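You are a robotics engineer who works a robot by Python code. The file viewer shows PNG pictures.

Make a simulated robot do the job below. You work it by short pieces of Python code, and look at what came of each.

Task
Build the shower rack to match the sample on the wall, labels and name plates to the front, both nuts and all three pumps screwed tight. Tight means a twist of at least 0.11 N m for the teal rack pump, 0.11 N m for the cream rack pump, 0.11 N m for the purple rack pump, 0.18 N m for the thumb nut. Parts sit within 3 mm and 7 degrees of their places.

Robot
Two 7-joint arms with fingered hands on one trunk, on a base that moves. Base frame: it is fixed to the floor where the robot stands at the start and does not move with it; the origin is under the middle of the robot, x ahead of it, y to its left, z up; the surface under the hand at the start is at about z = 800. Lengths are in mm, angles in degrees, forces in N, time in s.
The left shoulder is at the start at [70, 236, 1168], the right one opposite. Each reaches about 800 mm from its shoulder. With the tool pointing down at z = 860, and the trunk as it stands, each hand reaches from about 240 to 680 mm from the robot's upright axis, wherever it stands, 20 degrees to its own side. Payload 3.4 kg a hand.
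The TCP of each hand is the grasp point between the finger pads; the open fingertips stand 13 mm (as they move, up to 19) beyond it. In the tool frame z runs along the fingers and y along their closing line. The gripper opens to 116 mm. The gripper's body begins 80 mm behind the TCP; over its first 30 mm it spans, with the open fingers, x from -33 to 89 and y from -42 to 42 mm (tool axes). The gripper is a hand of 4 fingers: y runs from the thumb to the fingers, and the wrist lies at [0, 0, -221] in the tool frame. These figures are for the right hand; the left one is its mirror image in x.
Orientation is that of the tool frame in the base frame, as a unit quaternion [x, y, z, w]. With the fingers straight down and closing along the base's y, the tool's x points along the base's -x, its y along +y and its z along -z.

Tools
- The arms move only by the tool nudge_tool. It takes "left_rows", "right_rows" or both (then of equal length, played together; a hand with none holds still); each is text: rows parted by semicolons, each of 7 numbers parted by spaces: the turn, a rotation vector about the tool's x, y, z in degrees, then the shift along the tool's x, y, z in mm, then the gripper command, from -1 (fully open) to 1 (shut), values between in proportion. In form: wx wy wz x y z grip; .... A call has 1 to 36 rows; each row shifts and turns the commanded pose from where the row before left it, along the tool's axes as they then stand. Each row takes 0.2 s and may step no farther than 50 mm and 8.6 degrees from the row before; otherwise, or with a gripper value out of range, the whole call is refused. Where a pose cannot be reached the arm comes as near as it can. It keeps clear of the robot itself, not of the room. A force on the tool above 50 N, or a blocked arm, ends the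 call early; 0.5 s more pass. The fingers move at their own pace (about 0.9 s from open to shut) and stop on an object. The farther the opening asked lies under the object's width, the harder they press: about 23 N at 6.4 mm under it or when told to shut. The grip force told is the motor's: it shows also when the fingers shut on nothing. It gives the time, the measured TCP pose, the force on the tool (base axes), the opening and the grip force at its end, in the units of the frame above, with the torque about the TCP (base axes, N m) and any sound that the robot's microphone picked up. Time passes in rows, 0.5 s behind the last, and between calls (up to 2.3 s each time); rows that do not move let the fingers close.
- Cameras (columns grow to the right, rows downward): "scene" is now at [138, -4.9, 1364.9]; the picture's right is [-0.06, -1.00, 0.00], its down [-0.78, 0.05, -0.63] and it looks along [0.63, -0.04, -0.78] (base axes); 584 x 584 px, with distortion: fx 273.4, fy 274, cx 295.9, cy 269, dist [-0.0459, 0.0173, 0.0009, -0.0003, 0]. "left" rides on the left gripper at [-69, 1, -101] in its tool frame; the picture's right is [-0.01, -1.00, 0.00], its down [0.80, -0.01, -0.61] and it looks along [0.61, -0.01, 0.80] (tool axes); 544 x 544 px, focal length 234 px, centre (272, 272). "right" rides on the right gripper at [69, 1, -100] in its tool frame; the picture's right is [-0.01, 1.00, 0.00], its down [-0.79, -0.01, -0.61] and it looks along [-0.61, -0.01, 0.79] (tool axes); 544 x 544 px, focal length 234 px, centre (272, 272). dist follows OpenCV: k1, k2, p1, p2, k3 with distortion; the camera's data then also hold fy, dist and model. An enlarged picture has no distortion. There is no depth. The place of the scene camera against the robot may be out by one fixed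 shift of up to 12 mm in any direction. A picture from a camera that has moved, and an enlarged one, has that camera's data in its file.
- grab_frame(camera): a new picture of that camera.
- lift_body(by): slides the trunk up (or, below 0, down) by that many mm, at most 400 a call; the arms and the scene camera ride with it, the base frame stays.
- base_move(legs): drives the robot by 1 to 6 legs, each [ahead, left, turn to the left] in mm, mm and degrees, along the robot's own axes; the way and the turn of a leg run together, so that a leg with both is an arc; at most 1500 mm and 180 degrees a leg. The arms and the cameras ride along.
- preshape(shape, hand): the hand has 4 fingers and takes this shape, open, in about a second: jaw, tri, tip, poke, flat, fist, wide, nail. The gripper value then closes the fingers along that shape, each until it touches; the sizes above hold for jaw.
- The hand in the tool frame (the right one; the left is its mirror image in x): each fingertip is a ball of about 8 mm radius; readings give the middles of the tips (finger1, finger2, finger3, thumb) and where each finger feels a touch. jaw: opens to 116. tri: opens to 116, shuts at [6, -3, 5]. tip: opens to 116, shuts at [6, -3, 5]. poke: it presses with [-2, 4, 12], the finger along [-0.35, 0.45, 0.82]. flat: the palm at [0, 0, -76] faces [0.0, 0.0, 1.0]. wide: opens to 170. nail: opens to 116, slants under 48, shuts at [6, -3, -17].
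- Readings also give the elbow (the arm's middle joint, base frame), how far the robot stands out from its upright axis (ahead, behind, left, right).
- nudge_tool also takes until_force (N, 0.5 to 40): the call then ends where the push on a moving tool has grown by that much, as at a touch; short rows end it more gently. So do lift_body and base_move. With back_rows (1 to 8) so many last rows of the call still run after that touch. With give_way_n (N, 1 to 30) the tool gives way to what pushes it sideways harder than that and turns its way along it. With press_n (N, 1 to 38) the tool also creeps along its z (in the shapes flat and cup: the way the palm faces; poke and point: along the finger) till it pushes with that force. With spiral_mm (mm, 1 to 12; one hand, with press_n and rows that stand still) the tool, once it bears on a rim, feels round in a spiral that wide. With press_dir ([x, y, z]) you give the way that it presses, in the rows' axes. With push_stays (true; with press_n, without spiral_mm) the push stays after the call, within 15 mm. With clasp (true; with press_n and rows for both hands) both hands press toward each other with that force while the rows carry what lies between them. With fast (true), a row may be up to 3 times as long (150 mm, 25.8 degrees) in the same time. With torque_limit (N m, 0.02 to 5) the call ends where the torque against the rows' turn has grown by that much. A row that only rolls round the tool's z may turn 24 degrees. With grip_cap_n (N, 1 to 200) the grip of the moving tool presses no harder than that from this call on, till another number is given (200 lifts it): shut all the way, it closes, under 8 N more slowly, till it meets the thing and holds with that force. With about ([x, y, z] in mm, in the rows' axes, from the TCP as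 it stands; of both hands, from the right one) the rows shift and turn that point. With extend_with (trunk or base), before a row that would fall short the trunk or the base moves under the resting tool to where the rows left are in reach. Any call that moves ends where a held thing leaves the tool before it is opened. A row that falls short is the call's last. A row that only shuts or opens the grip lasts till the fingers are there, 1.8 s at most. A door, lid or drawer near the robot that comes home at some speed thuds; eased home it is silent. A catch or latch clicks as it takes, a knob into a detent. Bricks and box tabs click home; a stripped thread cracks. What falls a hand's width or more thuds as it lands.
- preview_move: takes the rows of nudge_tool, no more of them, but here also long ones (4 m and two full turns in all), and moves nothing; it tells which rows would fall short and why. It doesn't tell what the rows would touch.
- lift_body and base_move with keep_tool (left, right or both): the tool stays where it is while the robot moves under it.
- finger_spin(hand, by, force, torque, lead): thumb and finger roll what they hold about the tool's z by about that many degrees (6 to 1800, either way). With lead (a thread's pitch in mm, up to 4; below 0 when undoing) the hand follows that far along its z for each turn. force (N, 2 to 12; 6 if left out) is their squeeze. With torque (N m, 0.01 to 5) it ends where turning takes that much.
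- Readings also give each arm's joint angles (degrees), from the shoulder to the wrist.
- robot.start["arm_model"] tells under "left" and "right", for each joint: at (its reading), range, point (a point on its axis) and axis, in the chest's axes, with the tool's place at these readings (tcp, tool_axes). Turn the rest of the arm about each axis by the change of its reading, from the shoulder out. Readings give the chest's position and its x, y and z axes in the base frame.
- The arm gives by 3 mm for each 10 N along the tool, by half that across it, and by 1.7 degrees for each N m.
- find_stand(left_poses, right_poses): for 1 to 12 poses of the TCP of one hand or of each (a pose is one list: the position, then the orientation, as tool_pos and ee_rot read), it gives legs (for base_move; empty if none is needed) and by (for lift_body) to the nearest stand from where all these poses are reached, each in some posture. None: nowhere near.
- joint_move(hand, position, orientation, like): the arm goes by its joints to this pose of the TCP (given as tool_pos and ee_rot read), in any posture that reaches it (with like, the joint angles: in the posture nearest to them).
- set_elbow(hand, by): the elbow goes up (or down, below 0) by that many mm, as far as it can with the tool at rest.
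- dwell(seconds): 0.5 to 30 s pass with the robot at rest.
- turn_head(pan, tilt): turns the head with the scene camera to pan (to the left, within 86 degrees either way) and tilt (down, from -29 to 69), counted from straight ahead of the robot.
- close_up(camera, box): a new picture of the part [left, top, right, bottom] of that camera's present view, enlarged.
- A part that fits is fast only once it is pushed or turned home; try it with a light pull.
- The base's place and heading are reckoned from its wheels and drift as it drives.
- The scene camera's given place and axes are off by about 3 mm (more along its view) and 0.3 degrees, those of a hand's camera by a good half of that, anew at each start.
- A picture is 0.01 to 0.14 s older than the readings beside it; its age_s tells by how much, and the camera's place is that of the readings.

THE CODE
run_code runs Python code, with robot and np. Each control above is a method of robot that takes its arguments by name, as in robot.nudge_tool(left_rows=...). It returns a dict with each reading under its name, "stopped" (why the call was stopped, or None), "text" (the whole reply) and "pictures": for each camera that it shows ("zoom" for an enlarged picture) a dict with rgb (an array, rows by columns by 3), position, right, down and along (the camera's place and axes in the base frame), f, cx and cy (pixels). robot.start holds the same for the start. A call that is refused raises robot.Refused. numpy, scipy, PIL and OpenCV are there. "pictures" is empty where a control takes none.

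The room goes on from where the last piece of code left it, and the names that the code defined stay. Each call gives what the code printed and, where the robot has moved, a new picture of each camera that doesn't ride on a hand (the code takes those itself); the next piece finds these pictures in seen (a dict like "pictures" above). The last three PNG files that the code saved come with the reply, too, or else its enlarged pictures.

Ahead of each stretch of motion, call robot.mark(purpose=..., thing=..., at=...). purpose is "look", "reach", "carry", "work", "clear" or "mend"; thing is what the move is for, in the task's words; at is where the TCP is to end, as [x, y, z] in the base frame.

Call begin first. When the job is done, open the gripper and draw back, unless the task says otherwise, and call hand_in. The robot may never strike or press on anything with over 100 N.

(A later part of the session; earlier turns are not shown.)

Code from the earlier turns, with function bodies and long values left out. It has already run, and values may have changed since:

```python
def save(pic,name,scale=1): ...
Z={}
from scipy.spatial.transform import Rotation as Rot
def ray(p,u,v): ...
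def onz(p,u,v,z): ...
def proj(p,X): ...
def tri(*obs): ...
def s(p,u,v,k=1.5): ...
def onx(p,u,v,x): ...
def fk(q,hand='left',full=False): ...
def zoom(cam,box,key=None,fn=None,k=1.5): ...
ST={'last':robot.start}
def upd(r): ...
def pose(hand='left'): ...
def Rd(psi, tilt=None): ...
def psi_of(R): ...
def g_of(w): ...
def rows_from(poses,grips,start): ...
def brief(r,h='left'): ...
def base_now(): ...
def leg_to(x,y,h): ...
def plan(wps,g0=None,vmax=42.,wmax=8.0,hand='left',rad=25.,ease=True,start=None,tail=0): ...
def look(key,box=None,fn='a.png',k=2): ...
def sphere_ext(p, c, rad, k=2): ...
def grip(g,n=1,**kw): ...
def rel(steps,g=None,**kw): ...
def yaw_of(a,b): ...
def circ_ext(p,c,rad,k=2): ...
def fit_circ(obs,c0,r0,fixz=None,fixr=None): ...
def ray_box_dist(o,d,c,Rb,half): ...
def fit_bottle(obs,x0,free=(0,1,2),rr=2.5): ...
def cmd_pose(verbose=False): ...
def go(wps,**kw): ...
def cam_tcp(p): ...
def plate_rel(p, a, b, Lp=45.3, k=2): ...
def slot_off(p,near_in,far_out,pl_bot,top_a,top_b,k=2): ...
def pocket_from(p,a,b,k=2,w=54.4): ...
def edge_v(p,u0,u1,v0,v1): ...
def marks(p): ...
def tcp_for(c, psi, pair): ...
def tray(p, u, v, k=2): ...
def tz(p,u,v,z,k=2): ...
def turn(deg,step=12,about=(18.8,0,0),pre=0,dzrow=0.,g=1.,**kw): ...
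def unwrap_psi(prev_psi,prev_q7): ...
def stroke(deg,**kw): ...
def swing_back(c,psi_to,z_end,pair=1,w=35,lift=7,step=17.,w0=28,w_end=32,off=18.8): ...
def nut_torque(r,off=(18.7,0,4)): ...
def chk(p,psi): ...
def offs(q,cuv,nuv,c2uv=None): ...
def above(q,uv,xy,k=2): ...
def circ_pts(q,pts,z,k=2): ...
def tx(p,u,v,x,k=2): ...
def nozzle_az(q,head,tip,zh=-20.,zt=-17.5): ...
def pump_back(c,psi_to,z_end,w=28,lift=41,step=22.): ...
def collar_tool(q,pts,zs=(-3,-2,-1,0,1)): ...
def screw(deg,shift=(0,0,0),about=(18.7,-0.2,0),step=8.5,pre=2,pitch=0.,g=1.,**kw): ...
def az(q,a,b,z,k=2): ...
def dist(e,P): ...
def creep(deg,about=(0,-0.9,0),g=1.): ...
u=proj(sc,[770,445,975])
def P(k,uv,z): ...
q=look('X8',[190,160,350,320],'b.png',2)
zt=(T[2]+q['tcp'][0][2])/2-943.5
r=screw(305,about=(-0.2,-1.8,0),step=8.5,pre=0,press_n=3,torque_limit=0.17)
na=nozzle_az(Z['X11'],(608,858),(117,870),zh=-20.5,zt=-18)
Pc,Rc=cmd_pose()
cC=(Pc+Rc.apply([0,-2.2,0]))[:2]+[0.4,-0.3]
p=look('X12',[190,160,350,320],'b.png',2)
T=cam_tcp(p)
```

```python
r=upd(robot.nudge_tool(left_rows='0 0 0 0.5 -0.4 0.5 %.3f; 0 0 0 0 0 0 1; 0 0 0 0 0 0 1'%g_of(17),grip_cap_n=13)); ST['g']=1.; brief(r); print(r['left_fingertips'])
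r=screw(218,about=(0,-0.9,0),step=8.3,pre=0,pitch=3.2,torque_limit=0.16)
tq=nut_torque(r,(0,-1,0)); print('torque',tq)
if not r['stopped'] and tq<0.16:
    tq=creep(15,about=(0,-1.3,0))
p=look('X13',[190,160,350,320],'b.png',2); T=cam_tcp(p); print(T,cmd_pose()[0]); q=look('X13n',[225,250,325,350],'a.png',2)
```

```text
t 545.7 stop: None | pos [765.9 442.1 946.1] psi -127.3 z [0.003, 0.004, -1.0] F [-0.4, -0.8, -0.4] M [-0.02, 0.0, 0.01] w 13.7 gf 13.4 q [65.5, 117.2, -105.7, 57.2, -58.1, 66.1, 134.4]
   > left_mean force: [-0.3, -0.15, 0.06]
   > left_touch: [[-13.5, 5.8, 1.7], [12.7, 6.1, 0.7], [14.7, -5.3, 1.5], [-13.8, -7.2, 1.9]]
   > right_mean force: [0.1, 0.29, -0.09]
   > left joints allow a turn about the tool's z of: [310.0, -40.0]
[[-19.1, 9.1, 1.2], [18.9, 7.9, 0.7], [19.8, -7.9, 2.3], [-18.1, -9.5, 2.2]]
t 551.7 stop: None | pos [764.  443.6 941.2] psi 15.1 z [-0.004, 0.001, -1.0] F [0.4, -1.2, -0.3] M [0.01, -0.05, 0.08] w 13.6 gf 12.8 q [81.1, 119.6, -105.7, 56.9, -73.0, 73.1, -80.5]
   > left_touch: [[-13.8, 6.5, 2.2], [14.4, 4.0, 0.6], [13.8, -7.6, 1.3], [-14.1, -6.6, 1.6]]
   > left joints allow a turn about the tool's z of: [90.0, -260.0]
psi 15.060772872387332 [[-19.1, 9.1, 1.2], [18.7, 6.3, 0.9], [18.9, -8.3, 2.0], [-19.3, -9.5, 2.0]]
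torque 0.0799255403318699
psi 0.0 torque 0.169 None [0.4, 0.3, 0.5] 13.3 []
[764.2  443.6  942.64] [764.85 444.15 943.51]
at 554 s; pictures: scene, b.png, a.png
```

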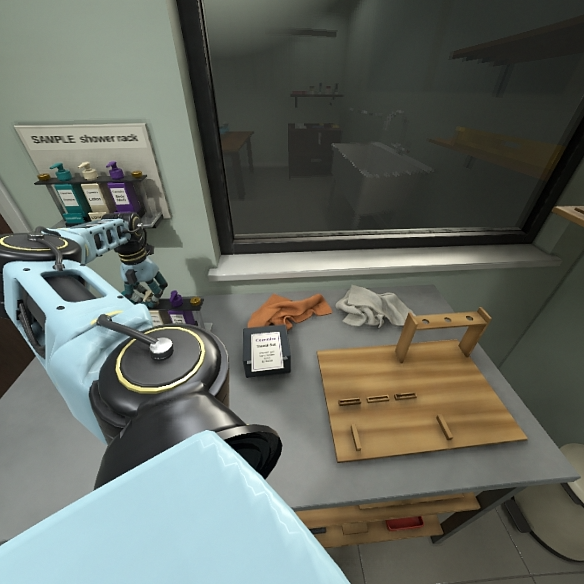

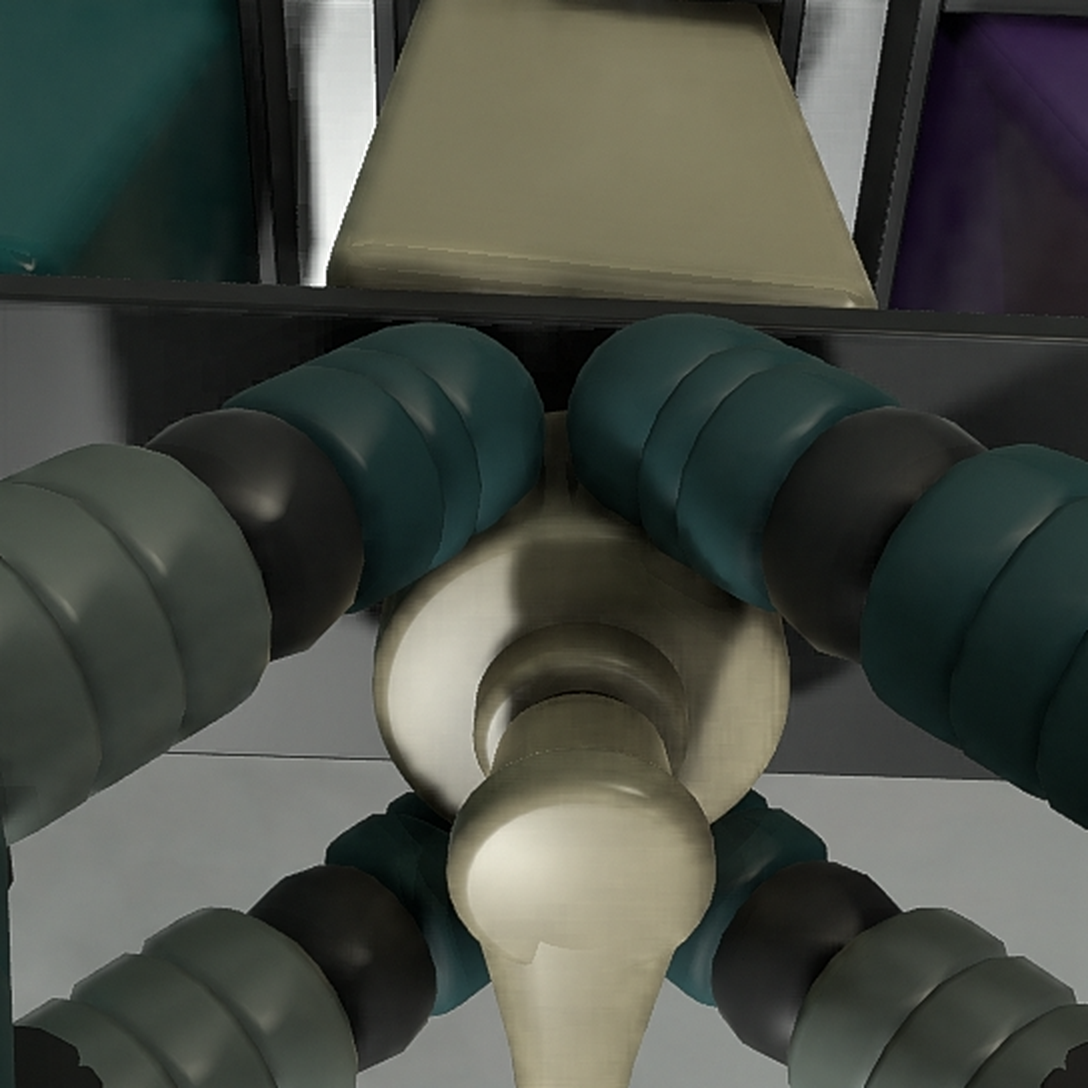

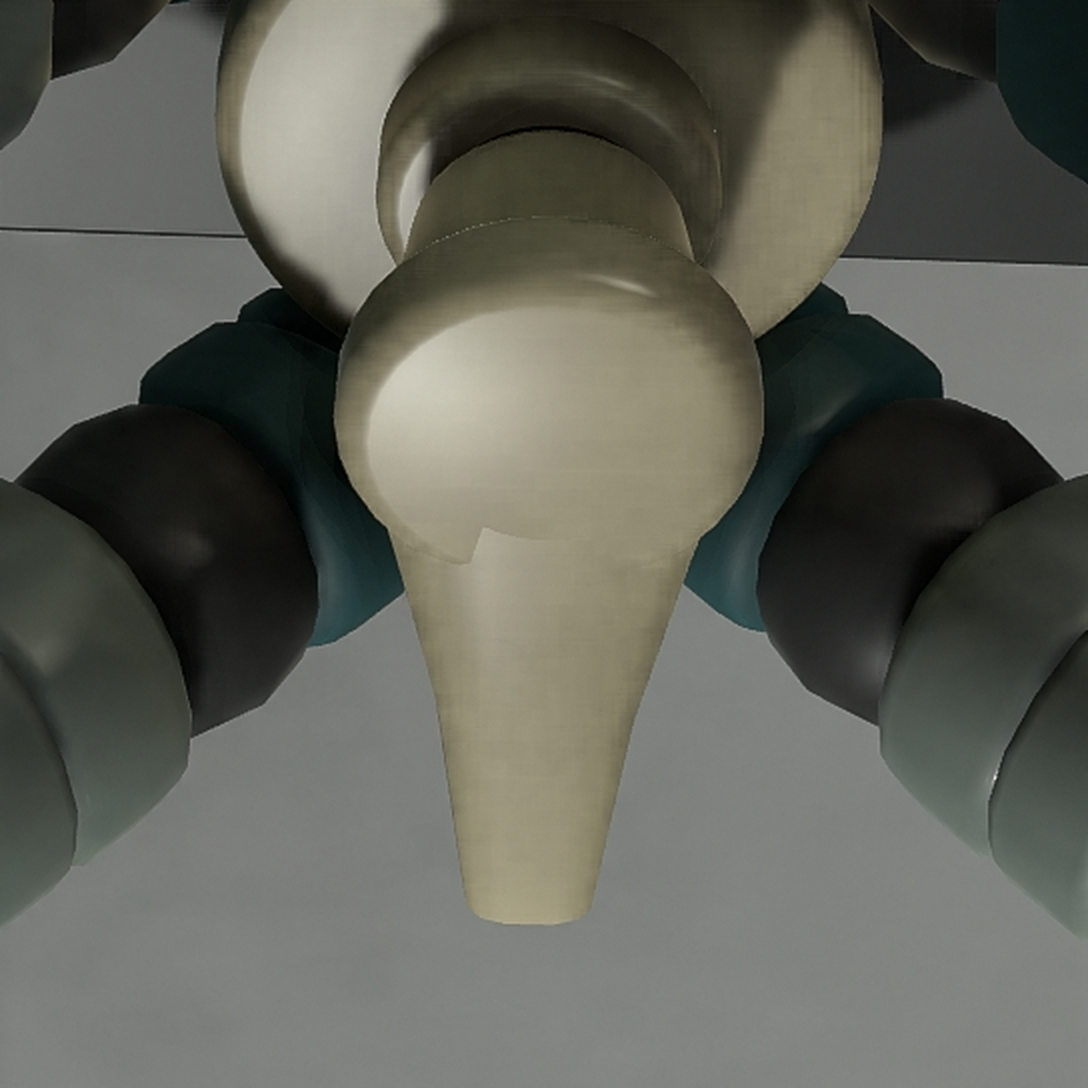

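```python
tq=creep(4,about=(0,-1.3,0)); brief(ST['last'])
q=look('X14',[190,160,350,320],'b.png',2)
```

```text
psi -3.7 torque 0.208 None [1.2, 0.0, 0.4] 13.0 []
t 554.7 stop: None | pos [764.7 444.1 942.8] psi -3.7 z [-0.002, 0.004, -1.0] F [1.2, 0.0, 0.4] M [-0.02, -0.05, 0.21] w 10.7 gf 13.0 q [81.1, 119.9, -105.3, 57.5, -73.5, 73.2, -99.0]
   > left_touch: [[-14.0, 7.7, 3.4], [12.9, 3.5, 0.0], [12.3, -5.8, 1.9], [-14.9, -7.1, 1.6]]
   > left joints allow a turn about the tool's z of: [70.0, -280.0]
at 555 s; pictures: scene, b.png
```

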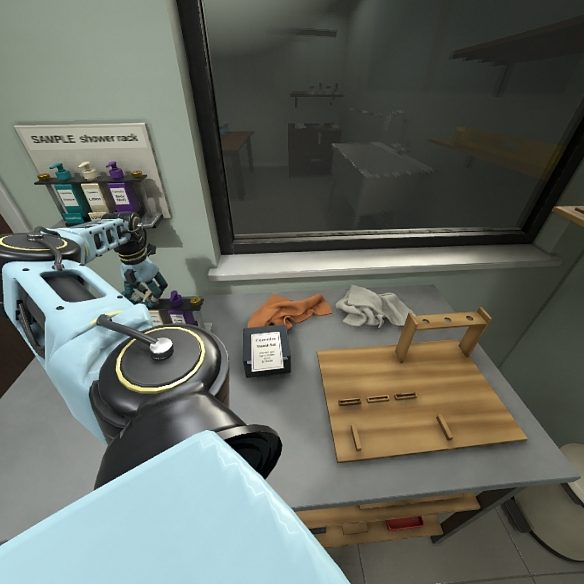

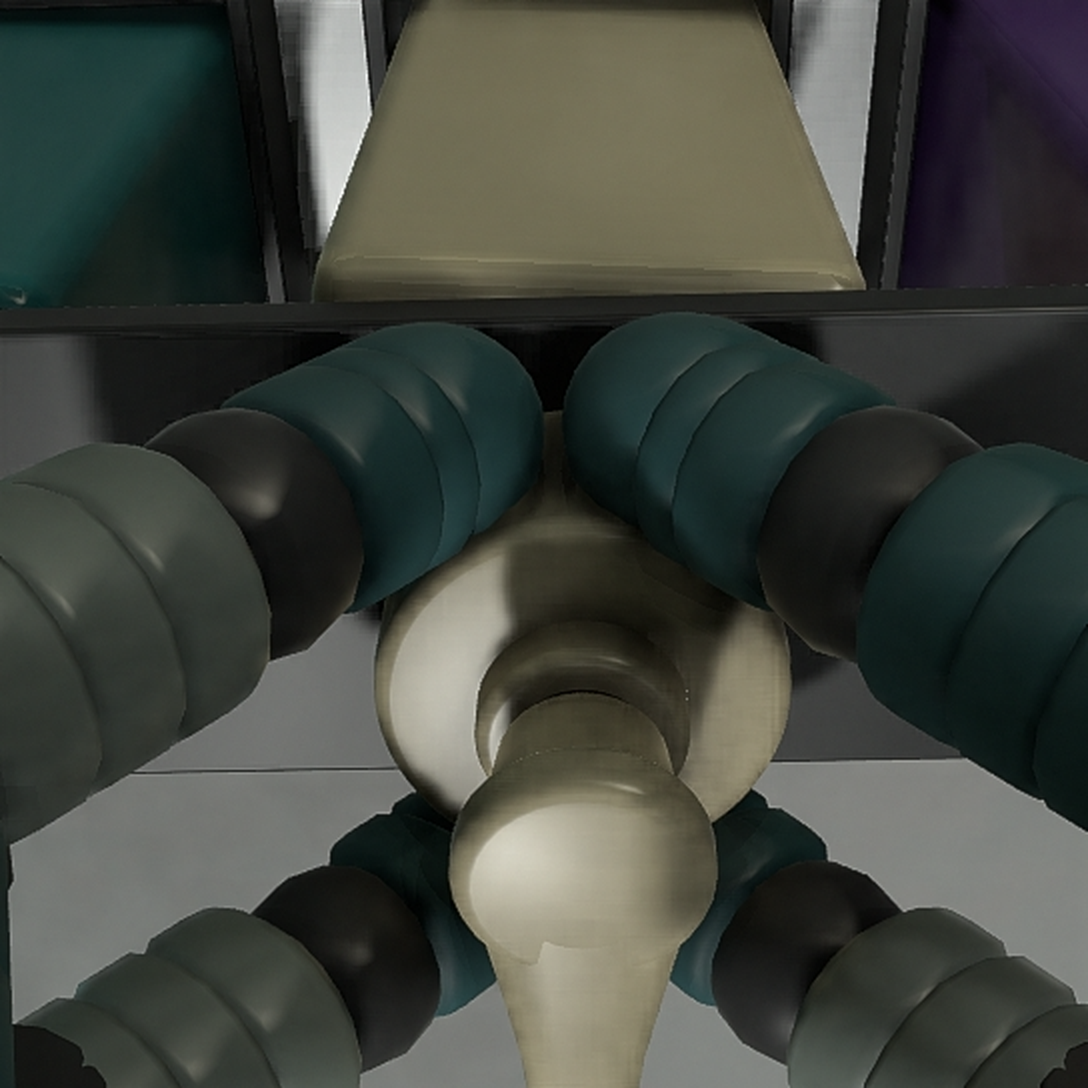

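```python
robot.mark(purpose='clear',thing='cream rack pump',at=[765,443,1000])
grip(g_of(29))
def Rt(tilt,psi=-2.): return Rot.from_euler('z',psi,degrees=True)*Rot.from_euler('y',-tilt,degrees=True)*Rd(0)
def path_rows(wps,vmax=34.,rad=18.):
    # wps: (pos, tilt, opening); the tilt rides in the planner's angle channel
    Pc,Rc=cmd_pose()
    save_psi=ST['psi']; t0=ST.get('tilt',0.); ST['psi']=t0
    _,out=plan(wps,vmax=vmax,wmax=6.,rad=rad,start=(Pc,Rd(t0))); ST['psi']=save_psi
    poses=[(o[:3],Rt(o[3])) for o in out]; gs=[float(np.clip(o[4],-1,1)) for o in out]
    return rows_from(poses,gs,(Pc,Rc)),out
Pc,Rc=cmd_pose(); cC=(Pc+Rc.apply([0,-1.3,0]))[:2]; print(cC)
wps=[((cC[0],cC[1],952),0,29),((cC[0],cC[1],1004),0,29),((685,443.5,1004),9,14),((670,443.8,900),26,5),((680,443.8,838),30,5)]
rows,out=path_rows(wps); print(len(out)); print(np.round(out,1)); print(robot.preview_move(left_rows=rows)['text'])
```

```text
t 556.8 stop: None | pos [765.1 444.4 943.1] psi -4.1 z [-0.006, 0.004, -1.0] F [-0.1, 0.0, -0.9] M [-0.01, 0.0, -0.01] w 29.7 gf 0.1 q [81.1, 119.6, -105.5, 57.0, -73.4, 73.3, -99.5]
   > left_mean force: [-0.04, -0.1, -1.31]
   > right_mean force: [-0.12, 0.09, -0.06]
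   > left joints allow a turn about the tool's z of: [70.0, -280.0]
[764.58 442.92]
11
[[ 764.6  442.9  960.1    0.     0.5]
 [ 764.2  442.9  990.9    0.     0.5]
 [ 740.1  443.1 1004.     2.8    0.6]
 [ 709.2  443.3 1004.     6.3    0.7]
 [ 683.9  443.5  992.1   10.9    0.8]
 [ 678.9  443.6  961.7   15.9    0.8]
 [ 674.5  443.7  931.2   20.9    0.9]
 [ 671.4  443.8  900.5   25.5    0.9]
 [ 674.8  443.8  870.    27.9    0.9]
 [ 678.3  443.8  848.7   29.3    0.9]
 [ 680.   443.8  838.    30.     0.9]]
every row is in reach
left fingertips at the last pose, as now bent (base frame): [[699.0, 466.0, 844.0], [666.0, 466.0, 825.0], [665.0, 421.0, 825.0], [698.0, 420.0, 844.0]]
at 557 s; pictures: scene
```

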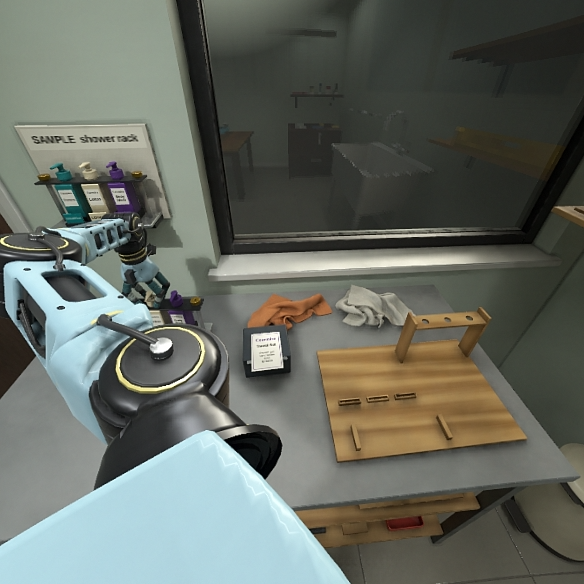

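```python
robot.mark(purpose='mend',thing='cream name plate',at=[696,443.8,830.5])
r=upd(robot.nudge_tool(left_rows=rows+'; 0 0 0 0 0 0 %.3f'%out[-1][4])); ST['g']=float(out[-1][4]); ST['tilt']=30.; ST['psi']=-2.; brief(r); print(r['left_fingertips'])
p=look('Y1',None,'a.png',2); print(p['position'],cam_tcp(p),cmd_pose()[0])
uv1=proj(p,[724,443.5,839]); print(uv1)
p=look('Y1z',[uv1[0]-80,uv1[1]-70,uv1[0]+80,uv1[1]+90],'b.png',2)
```

```text
t 560.0 stop: None | pos [681.4 441.8 840.1] psi -2.2 z [0.497, -0.015, -0.868] F [-0.4, 0.4, -1.4] M [0.02, -0.01, 0.01] w 6.7 gf 0.1 q [69.0, 136.3, -134.1, 95.1, -59.0, 2.2, -101.6]
   > left joints allow a turn about the tool's z of: [90.0, -360.0]
[[-18.9, 10.3, 3.9], [19.4, 10.3, 5.1], [19.5, -11.2, 5.6], [-19.2, -11.7, 3.2]]
[689.6 443.1 960.6] [679.68 442.98 839.23] [680.26 443.99 838.46]
[268.89 171.38]
at 560 s; pictures: scene, a.png, b.png
```

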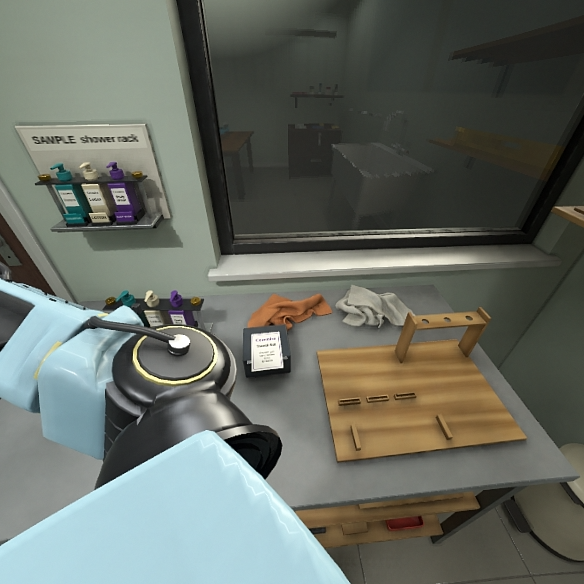

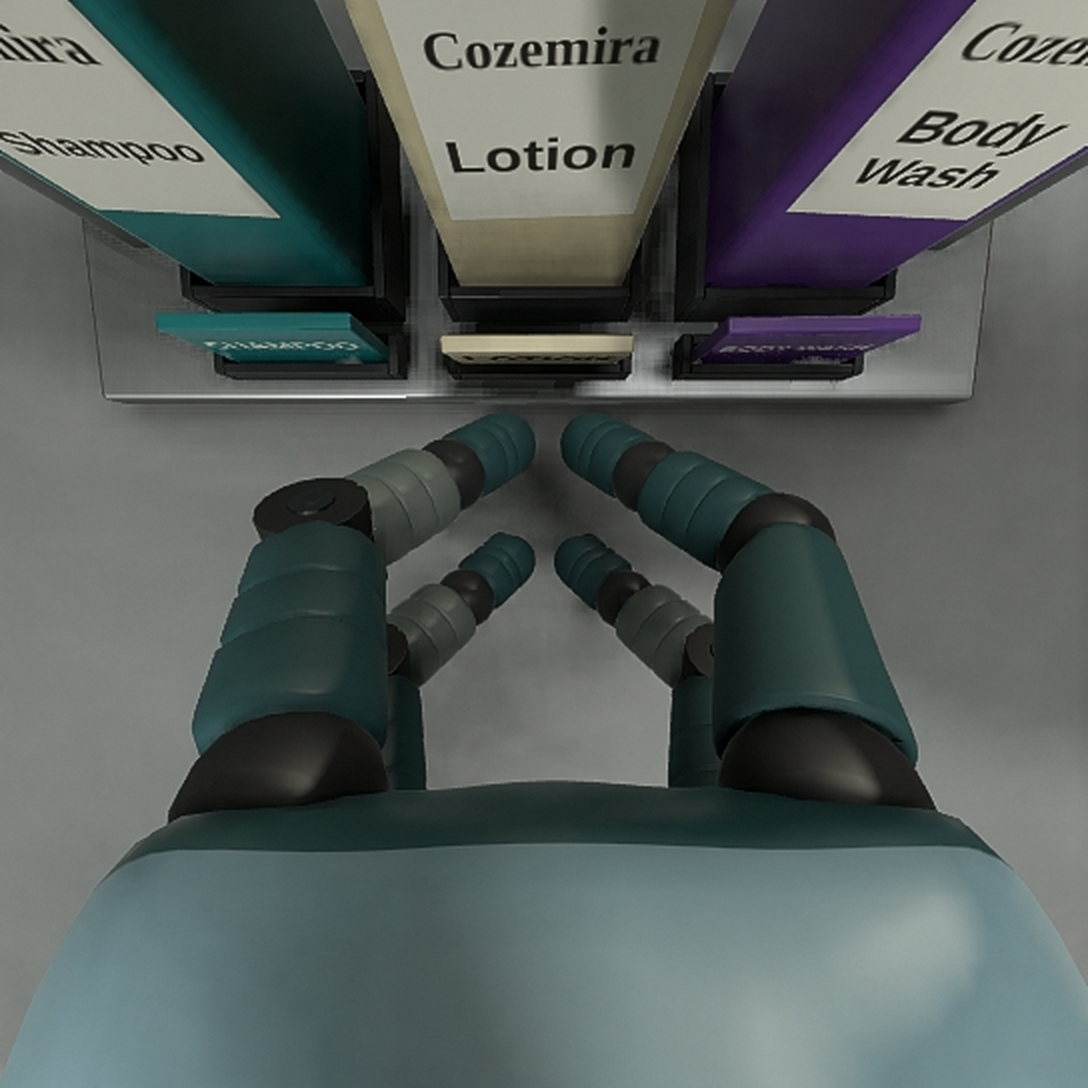

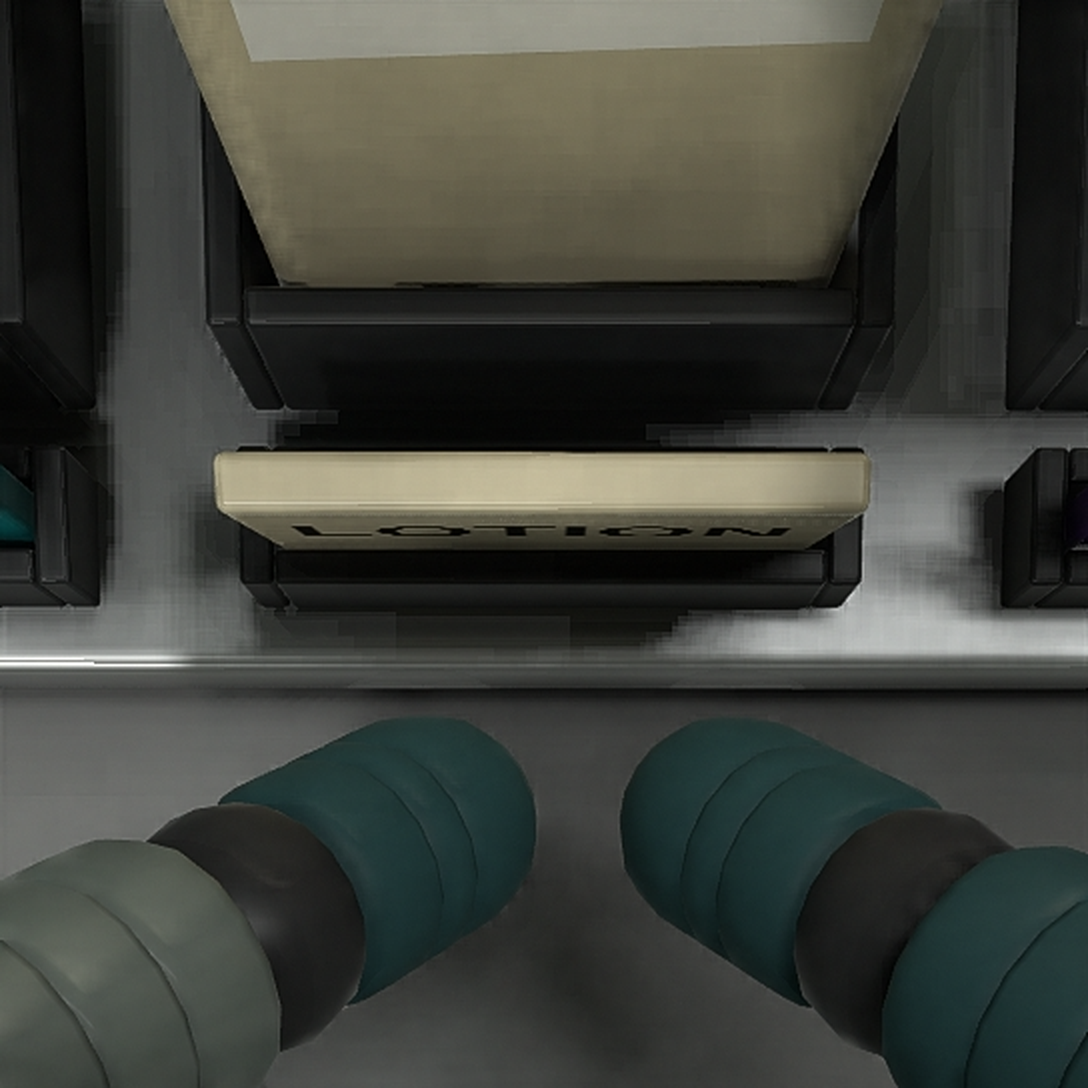

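```python
q=Z['Y1z']; T=cam_tcp(q); Pp,R=pose()
tipz=(T+R.apply([-19.1,0,3.8]))[2]; print('tip centre',T+R.apply([-19.1,0,3.8]))
print('tip front',onz(*s(q,430,717,2),tipz),onz(*s(q,730,718,2),tipz))
print('plate top front',onz(*s(q,545,512,2),839),'back',onz(*s(q,545,452,2),839))
for z in (814,816): print('slot front inner',z,onz(*s(q,545,550,2),z),'outer',onz(*s(q,545,583,2),z),'back outer',onz(*s(q,255,448,2),z))
print('slot foot',onz(*s(q,545,607,2),806))
f=Z['Y1']
for nm,a,b in (('teal',(160,322),(350,322)),('cream',(441,343),(632,343)),('purple',(729,324),(920,324))):
    A=onz(*s(f,*a,2),839);B=onz(*s(f,*b,2),839); print(nm,A,B,(A+B)/2,np.linalg.norm(A-B))
```

```text
tip centre [698.13 442.29 845.43]
tip front [706.41 452.   845.43] [705.73 430.83 845.43]
plate top front [721.71 443.48 839.  ] back [725.9  443.35 839.  ]
slot front inner 814 [725.09 443.66 814.  ] outer [722.28 443.74 814.  ] back outer [734.42 468.88 814.  ]
slot front inner 816 [724.6  443.65 816.  ] outer [721.83 443.74 816.  ] back outer [733.81 468.52 816.  ]
slot foot [721.89 443.85 806.  ]
teal [731.67 536.7  839.  ] [730.34 489.83 839.  ] [731.01 513.26 839.  ] 46.88384143975283
cream [724.75 467.66 839.  ] [723.4  420.22 839.  ] [724.07 443.94 839.  ] 47.46083282390341
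purple [727.2  396.21 839.  ] [725.85 348.94 839.  ] [726.52 372.57 839.  ] 47.286910982187074
at 560 s; pictures: none, as the robot has not moved
```

```python
r=rel([(5,1,-4),(5,0.6,-3.5),(3,0,-1.7),(0,0,0)]); 
p=look('Y2',None,'a.png',2); print(p['position'],cam_tcp(p),cmd_pose()[0])
uv1=proj(p,[724,443.5,839]); print(uv1)
p=look('Y2z',[uv1[0]-70,uv1[1]-70,uv1[0]+70,uv1[1]+70],'b.png',2)
```

```text
t 561.1 stop: None | pos [693.9 445.3 829.3] psi -2.2 z [0.497, -0.015, -0.868] F [-0.4, -0.8, -0.2] M [-0.02, 0.01, 0.02] w 6.7 gf 0.0 q [72.9, 134.6, -135.4, 91.0, -59.2, 4.0, -102.1]
   > left joints allow a turn about the tool's z of: [80.0, -360.0]
[702.  444.6 952.1] [692.08 444.48 830.73] [693.36 445.69 829.33]
[272.63 193.45]
at 561 s; pictures: scene, a.png, b.png
```

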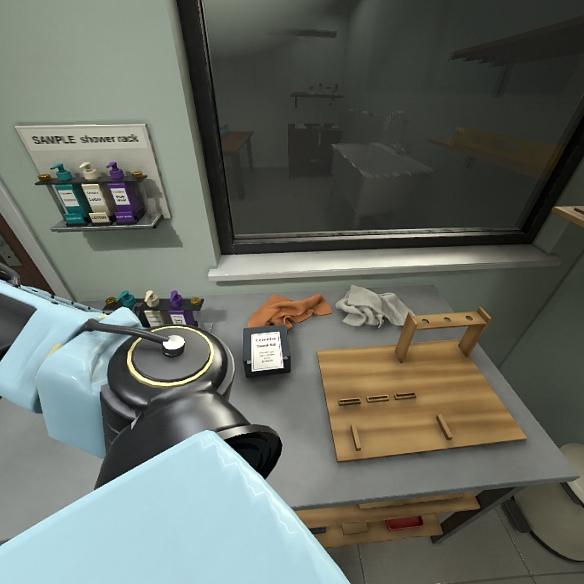

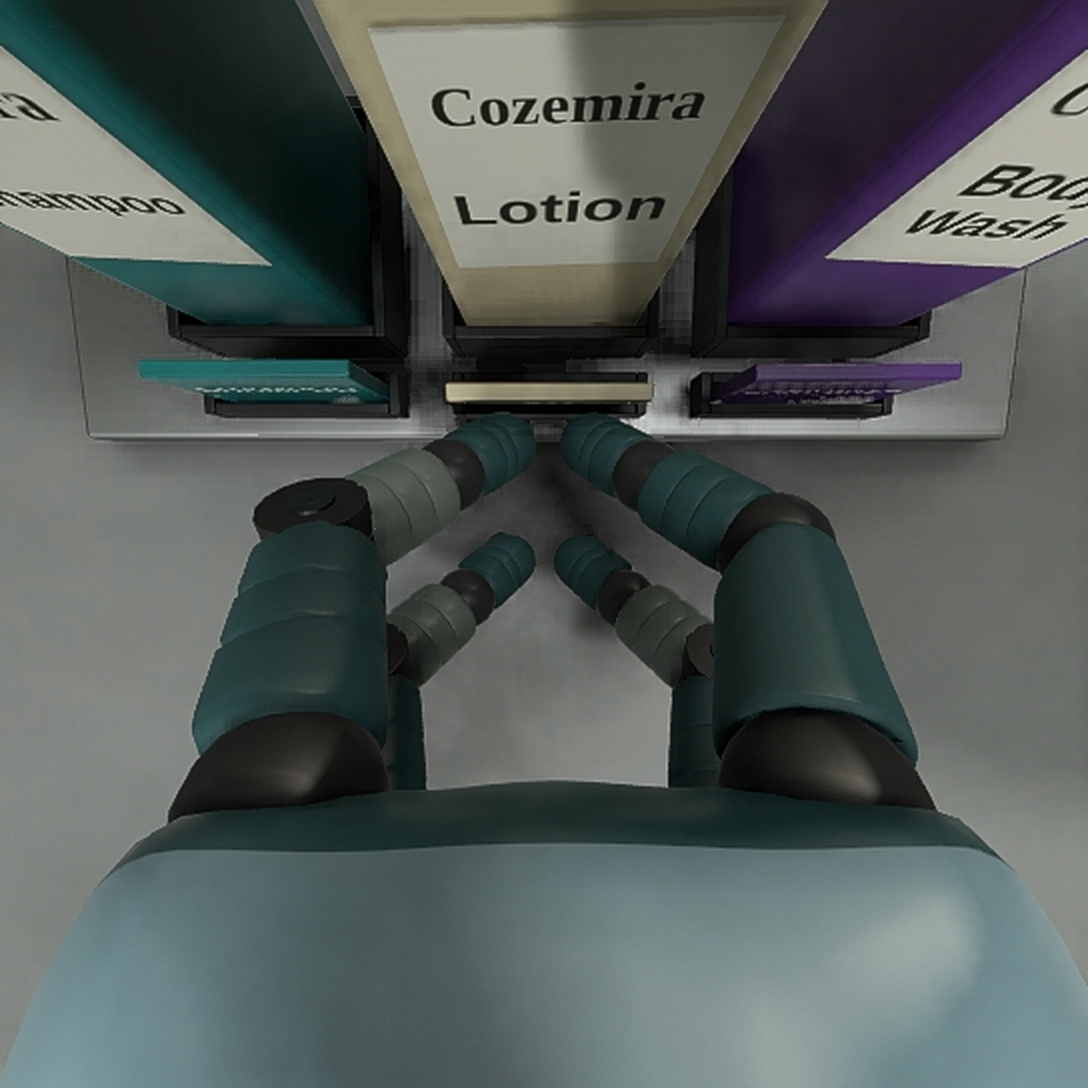

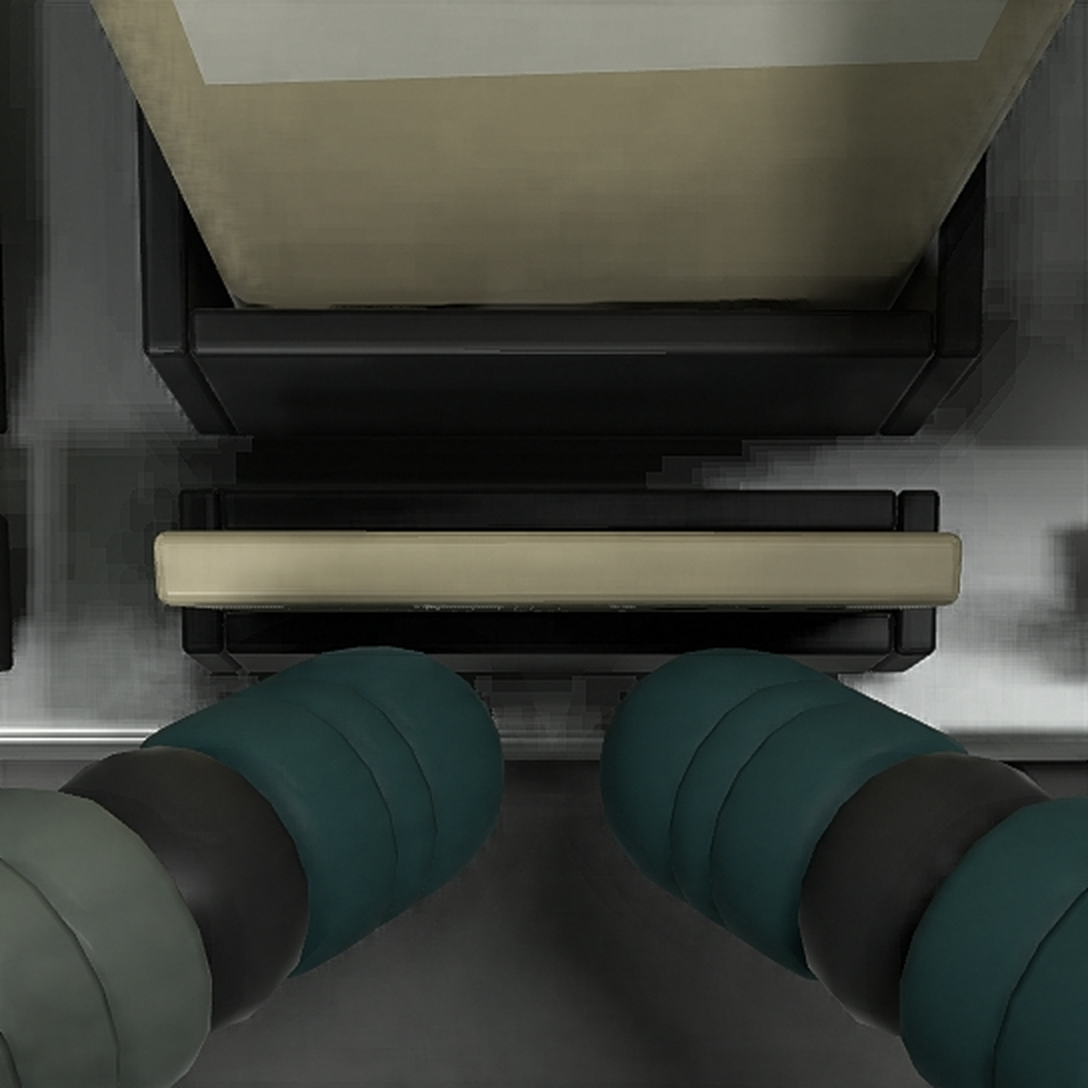

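```python
print(ST)
print(pose())
look('Y2b',None)
```

```text
{'last': {'stopped': None, 'text': "t: 561.1\nleft_tool_pos: [693.9, 445.3, 829.3]\nleft_ee_rot: [0.018, 0.966, -0.003, 0.257]\nleft_force: [-0.4, -0.8, -0.2]\nleft_moment: [-0.02, 0.01, 0.02]\nleft_grip_width: 6.7\nleft_finger_force: 0.0\nleft_shape: tip\nleft_fingertips: [[-18.9, 10.3, 3.9], [19.4, 10.3, 5.1], [19.5, -11.2, 5.6], [-19.2, -11.7, 3.2]]\nleft_joint angles: [72.9, 134.6, -135.4, 91.0, -59.2, 4.0, -102.1]\nleft_elbow: [405.1, 423.9, 1269.2]\nright_tool_pos: [162.7, -450.7, 1171.1]\nright_ee_rot: [0.501, 0.865, 0.0, -0.002]\nright_force: [-0.7, 0.2, -0.6]\nright_moment: [0.03, -0.04, -0.03]\nright_grip_width: 115.9\nright_finger_force: 0.1\nright_shape: jaw\nright_fingertips: [[19.4, 66.1, 6.1], [-19.3, 65.9, 4.4], [-19.0, -66.2, 4.3], [19.0, -66.4, 5.4]]\nright_joint angles: [95.4, 34.3, -69.3, 76.7, -91.0, 114.2, 133.0]\nright_elbow: [-96.6, -341.2, 1266.6]\nleft joints allow a turn about the tool's z of: [80.0, -360.0]\ntrunk travel left (down, up): [-743.0, 197.0]\nrobot x, y, heading: [71.2, 108.2, -60.2]\nstands out: [583.0, 263.0, 742.0, 441.0]\nchest position: [73.0, 109.8, 1237.7]\nchest axes: [[0.4973, -0.8676, -0.0011], [0.8676, 0.4973, -0.0011], [0.0015, -0.0004, 1.0]]\nhead pan, tilt: [58.0, 36.1]", 't': 561.1, 'left_tool_pos': [693.9, 445.3, 829.3], 'left_ee_rot': [0.018, 0.966, -0.003, 0.257], 'left_force': [-0.4, -0.8, -0.2], 'left_moment': [-0.02, 0.01, 0.02], 'left_grip_width': 6.7, 'left_finger_force': 0.0, 'left_shape': 'tip', 'left_fingertips': [[-18.9, 10.3, 3.9], [19.4, 10.3, 5.1], [19.5, -11.2, 5.6], [-19.2, -11.7, 3.2]], 'left_joint angles': [72.9, 134.6, -135.4, 91.0, -59.2, 4.0, -102.1], 'left_elbow': [405.1, 423.9, 1269.2], 'right_tool_pos': [162.7, -450.7, 1171.1], 'right_ee_rot':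 [0.501, 0.865, 0.0, -0.002], 'right_force': [-0.7, 0.2, -0.6], 'right_moment': [0.03, -0.04, -0.03], 'right_grip_width': 115.9, 'right_finger_force': 0.1, 'right_shape': 'jaw', 'right_fingertips': [[19.4, 66.1, 6.1], [-19.3, 65.9, 4.4], [-19.0, -66.2, 4.3], [19.0, -66.4, 5.4]], 'right_joint angles': [95.4, 34.3, -69.3, 76.7, -91.0, 114.2, 133.0], 'right_elbow': [-96.6, -341.2, 1266.6], "left joints allow a turn about the tool's z of": [80.0, -360.0], 'trunk travel left (down, up)': [-743.0, 197.0], 'robot x, y, heading': [71.2, 108.2, -60.2], 'stands out': [583.0, 263.0, 742.0, 441.0], 'chest position': [73.0, 109.8, 1237.7], 'chest axes': [[0.4973, -0.8676, -0.0011], [0.8676, 0.4973, -0.0011], [0.0015, -0.0004, 1.0]], 'head pan, tilt': [58.0, 36.1], 'pictures': {}}, 'psi': -2.0, 'g': 0.9137931034482758, 'aim': array([766.3, 442.8, 990. , 261.5]), 'tilt': 30.0}
(array([693.9, 445.3, 829.3]), Rotation.from_matrix(array([[-0.87,  0.04,  0.5 ],
                            [ 0.03,  1.  , -0.02],
                            [-0.5 ,  0.  , -0.87]])))
at 561 s; pictures: a.png
```

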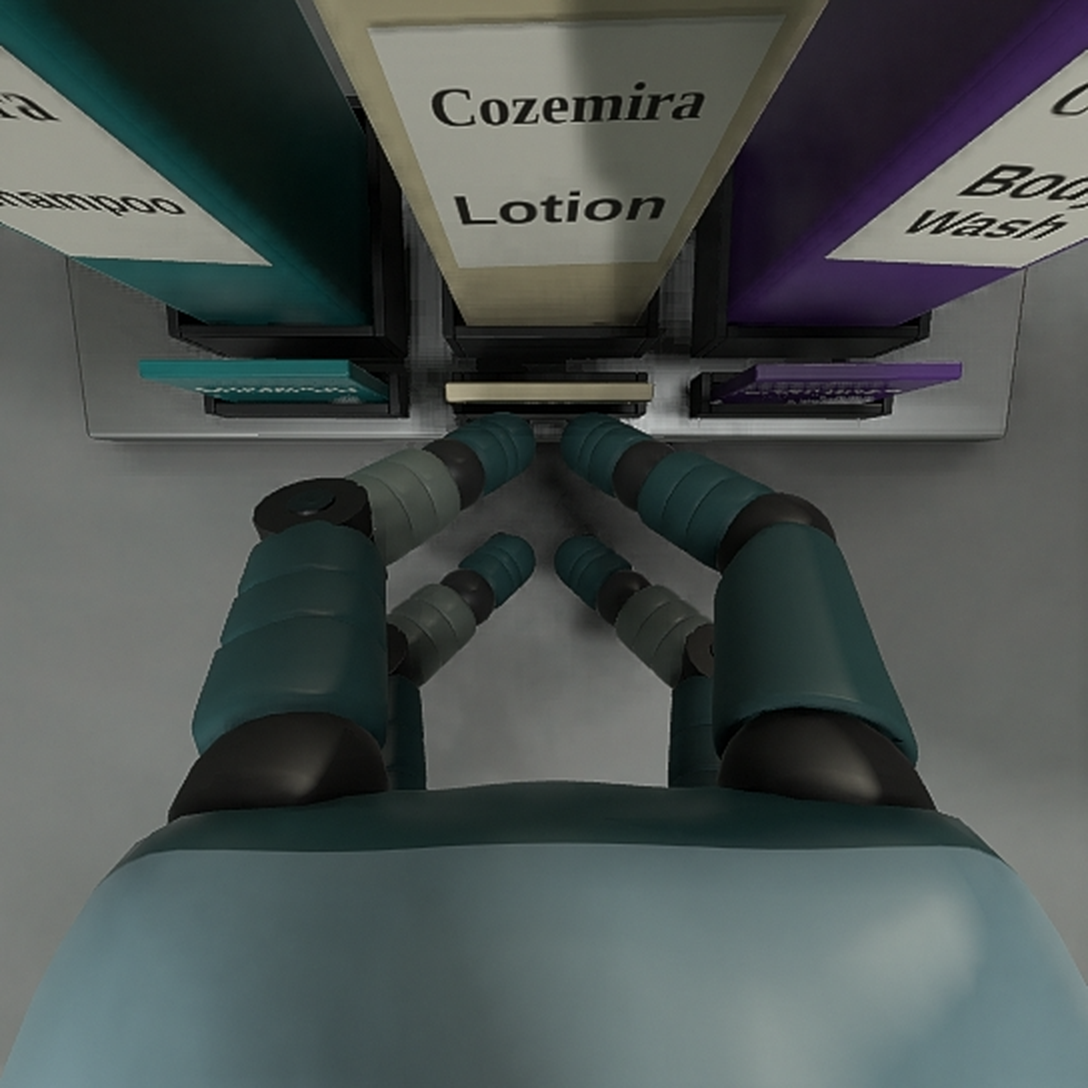

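```python
robot.mark(purpose='mend',thing='cream name plate',at=[699,445.3,829.3])
r=rel([(1.5,0,0),(1.5,0,0),(1.3,0,0),(1.2,0,0),(0,0,0)])
look('Y3',None,'a.png')
look('Y3z',[190,130,360,300],'b.png')
```

```text
t 562.2 stop: None | pos [697.9 444.9 829.9] psi -2.2 z [0.497, -0.015, -0.868] F [-1.3, 0.6, 0.5] M [-0.02, -0.02, 0.0] w 6.7 gf 0.1 q [73.3, 134.1, -135.2, 90.1, -59.1, 4.6, -102.1]
   > left joints allow a turn about the tool's z of: [80.0, -360.0]
at 562 s; pictures: scene, a.png, b.png
```

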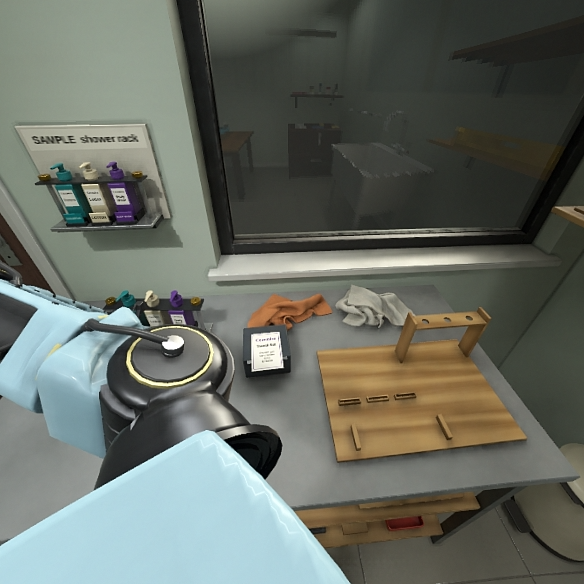

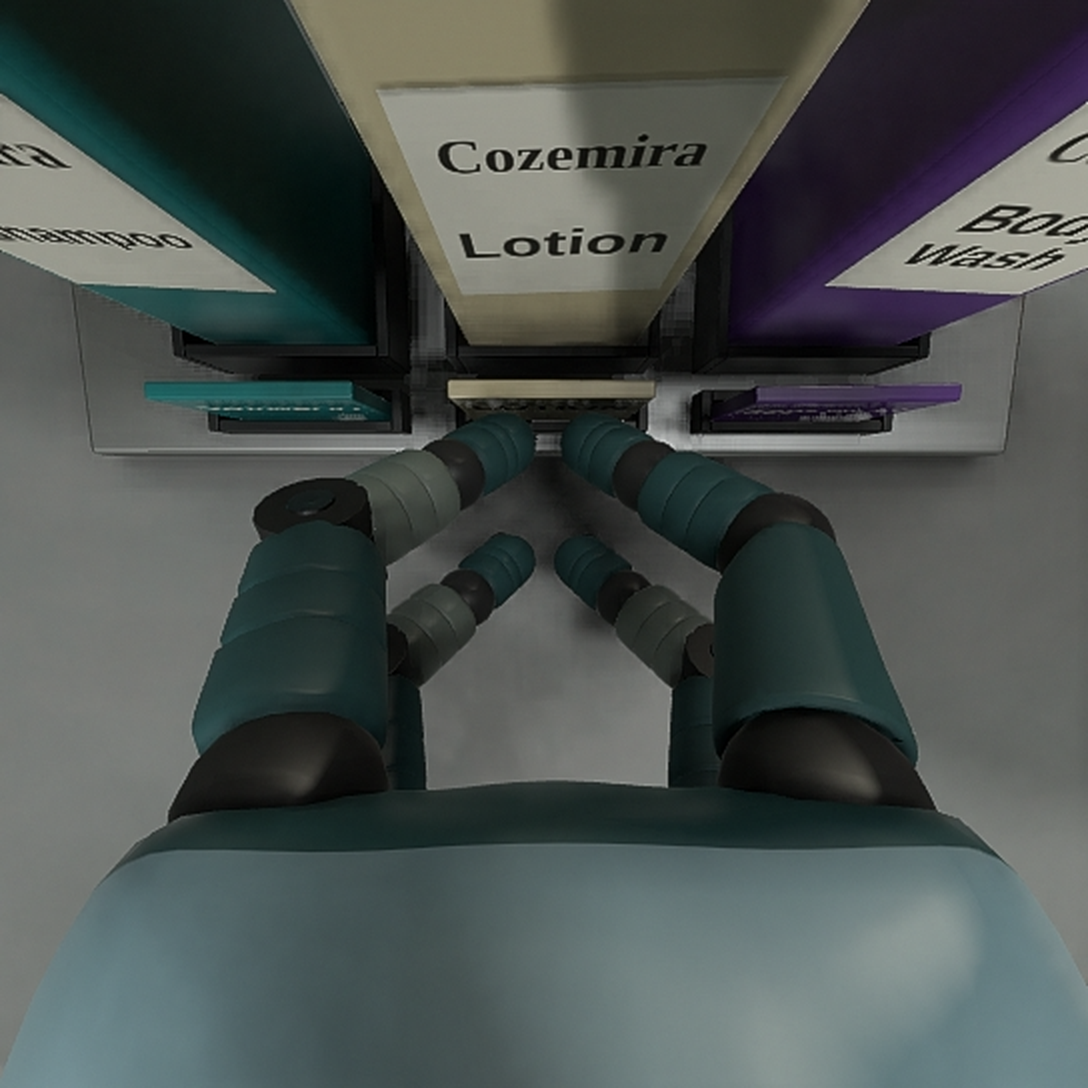

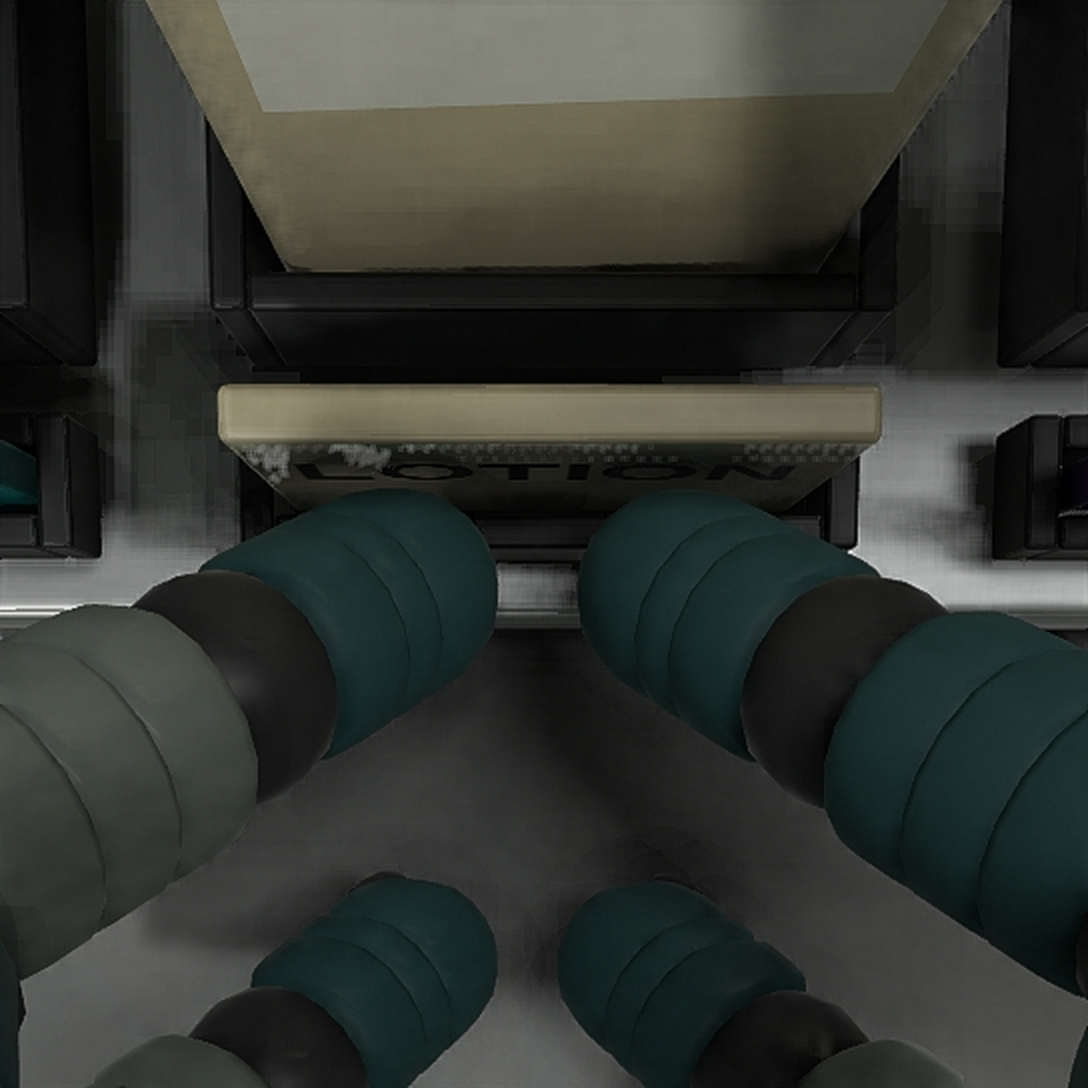

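```python
p=Z['Y3']
for nm,pts in dict(teal=[(146,383),(351,381),(145,399),(351,398)],cream=[(449,381),(654,381),(449,398),(654,398)],purple=[(756,385),(961,383),(756,402),(961,400)]).items():
    print(nm,[np.round(onz(*s(p,u,v,2),850.),1).tolist() for u,v in pts])
print(p['position'])
wps=[((680,445.3,830),30,6.7),((650,444,850),28,20),((600,440,930),18,60),((560,430,1010),8,100)]
rows,out=path_rows(wps)
print(len(out))
for o in out: print(np.round(o,1))
r=robot.preview_move(left_rows=rows); print(r['text'])
```

```text
teal [[731.2, 528.3, 850.0], [730.3, 485.7, 850.0], [728.0, 528.9, 850.0], [726.9, 486.0, 850.0]]
cream [[729.7, 465.4, 850.0], [728.5, 422.9, 850.0], [726.3, 465.6, 850.0], [725.1, 422.9, 850.0]]
purple [[727.1, 401.6, 850.0], [726.3, 359.0, 850.0], [723.7, 401.5, 850.0], [722.8, 358.7, 850.0]]
[708.3 446.4 950.6]
9
[681.6 445.3 830.9  29.9   0.9]
[655.3 444.2 847.5  28.2   0.7]
[636.2 442.9 872.1  25.2   0.5]
[619.6 441.6 898.7  21.9   0.2]
[603.2 440.1 925.3  18.6   0. ]
[588.6 437.1 952.9  15.1  -0.2]
[574.6 433.7 980.7  11.7  -0.5]
[ 564.9  431.2 1000.2    9.2   -0.6]
[ 560.   430.  1010.     8.    -0.7]
left hand would fall short: row 7, 8 (row 7: joint 2, 7 at its end (1 is at the shoulder); short by 9.0 mm and 1.0 degrees; another posture of the arm reaches the last pose; with extend_with the robot looks for a place from which the rows are in reach)
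left fingertips at the last pose, as now bent (base frame): [[580.0, 440.0, 1009.0], [542.0, 441.0, 1002.0], [541.0, 419.0, 1002.0], [579.0, 418.0, 1009.0]]
at 562 s; pictures: scene
```

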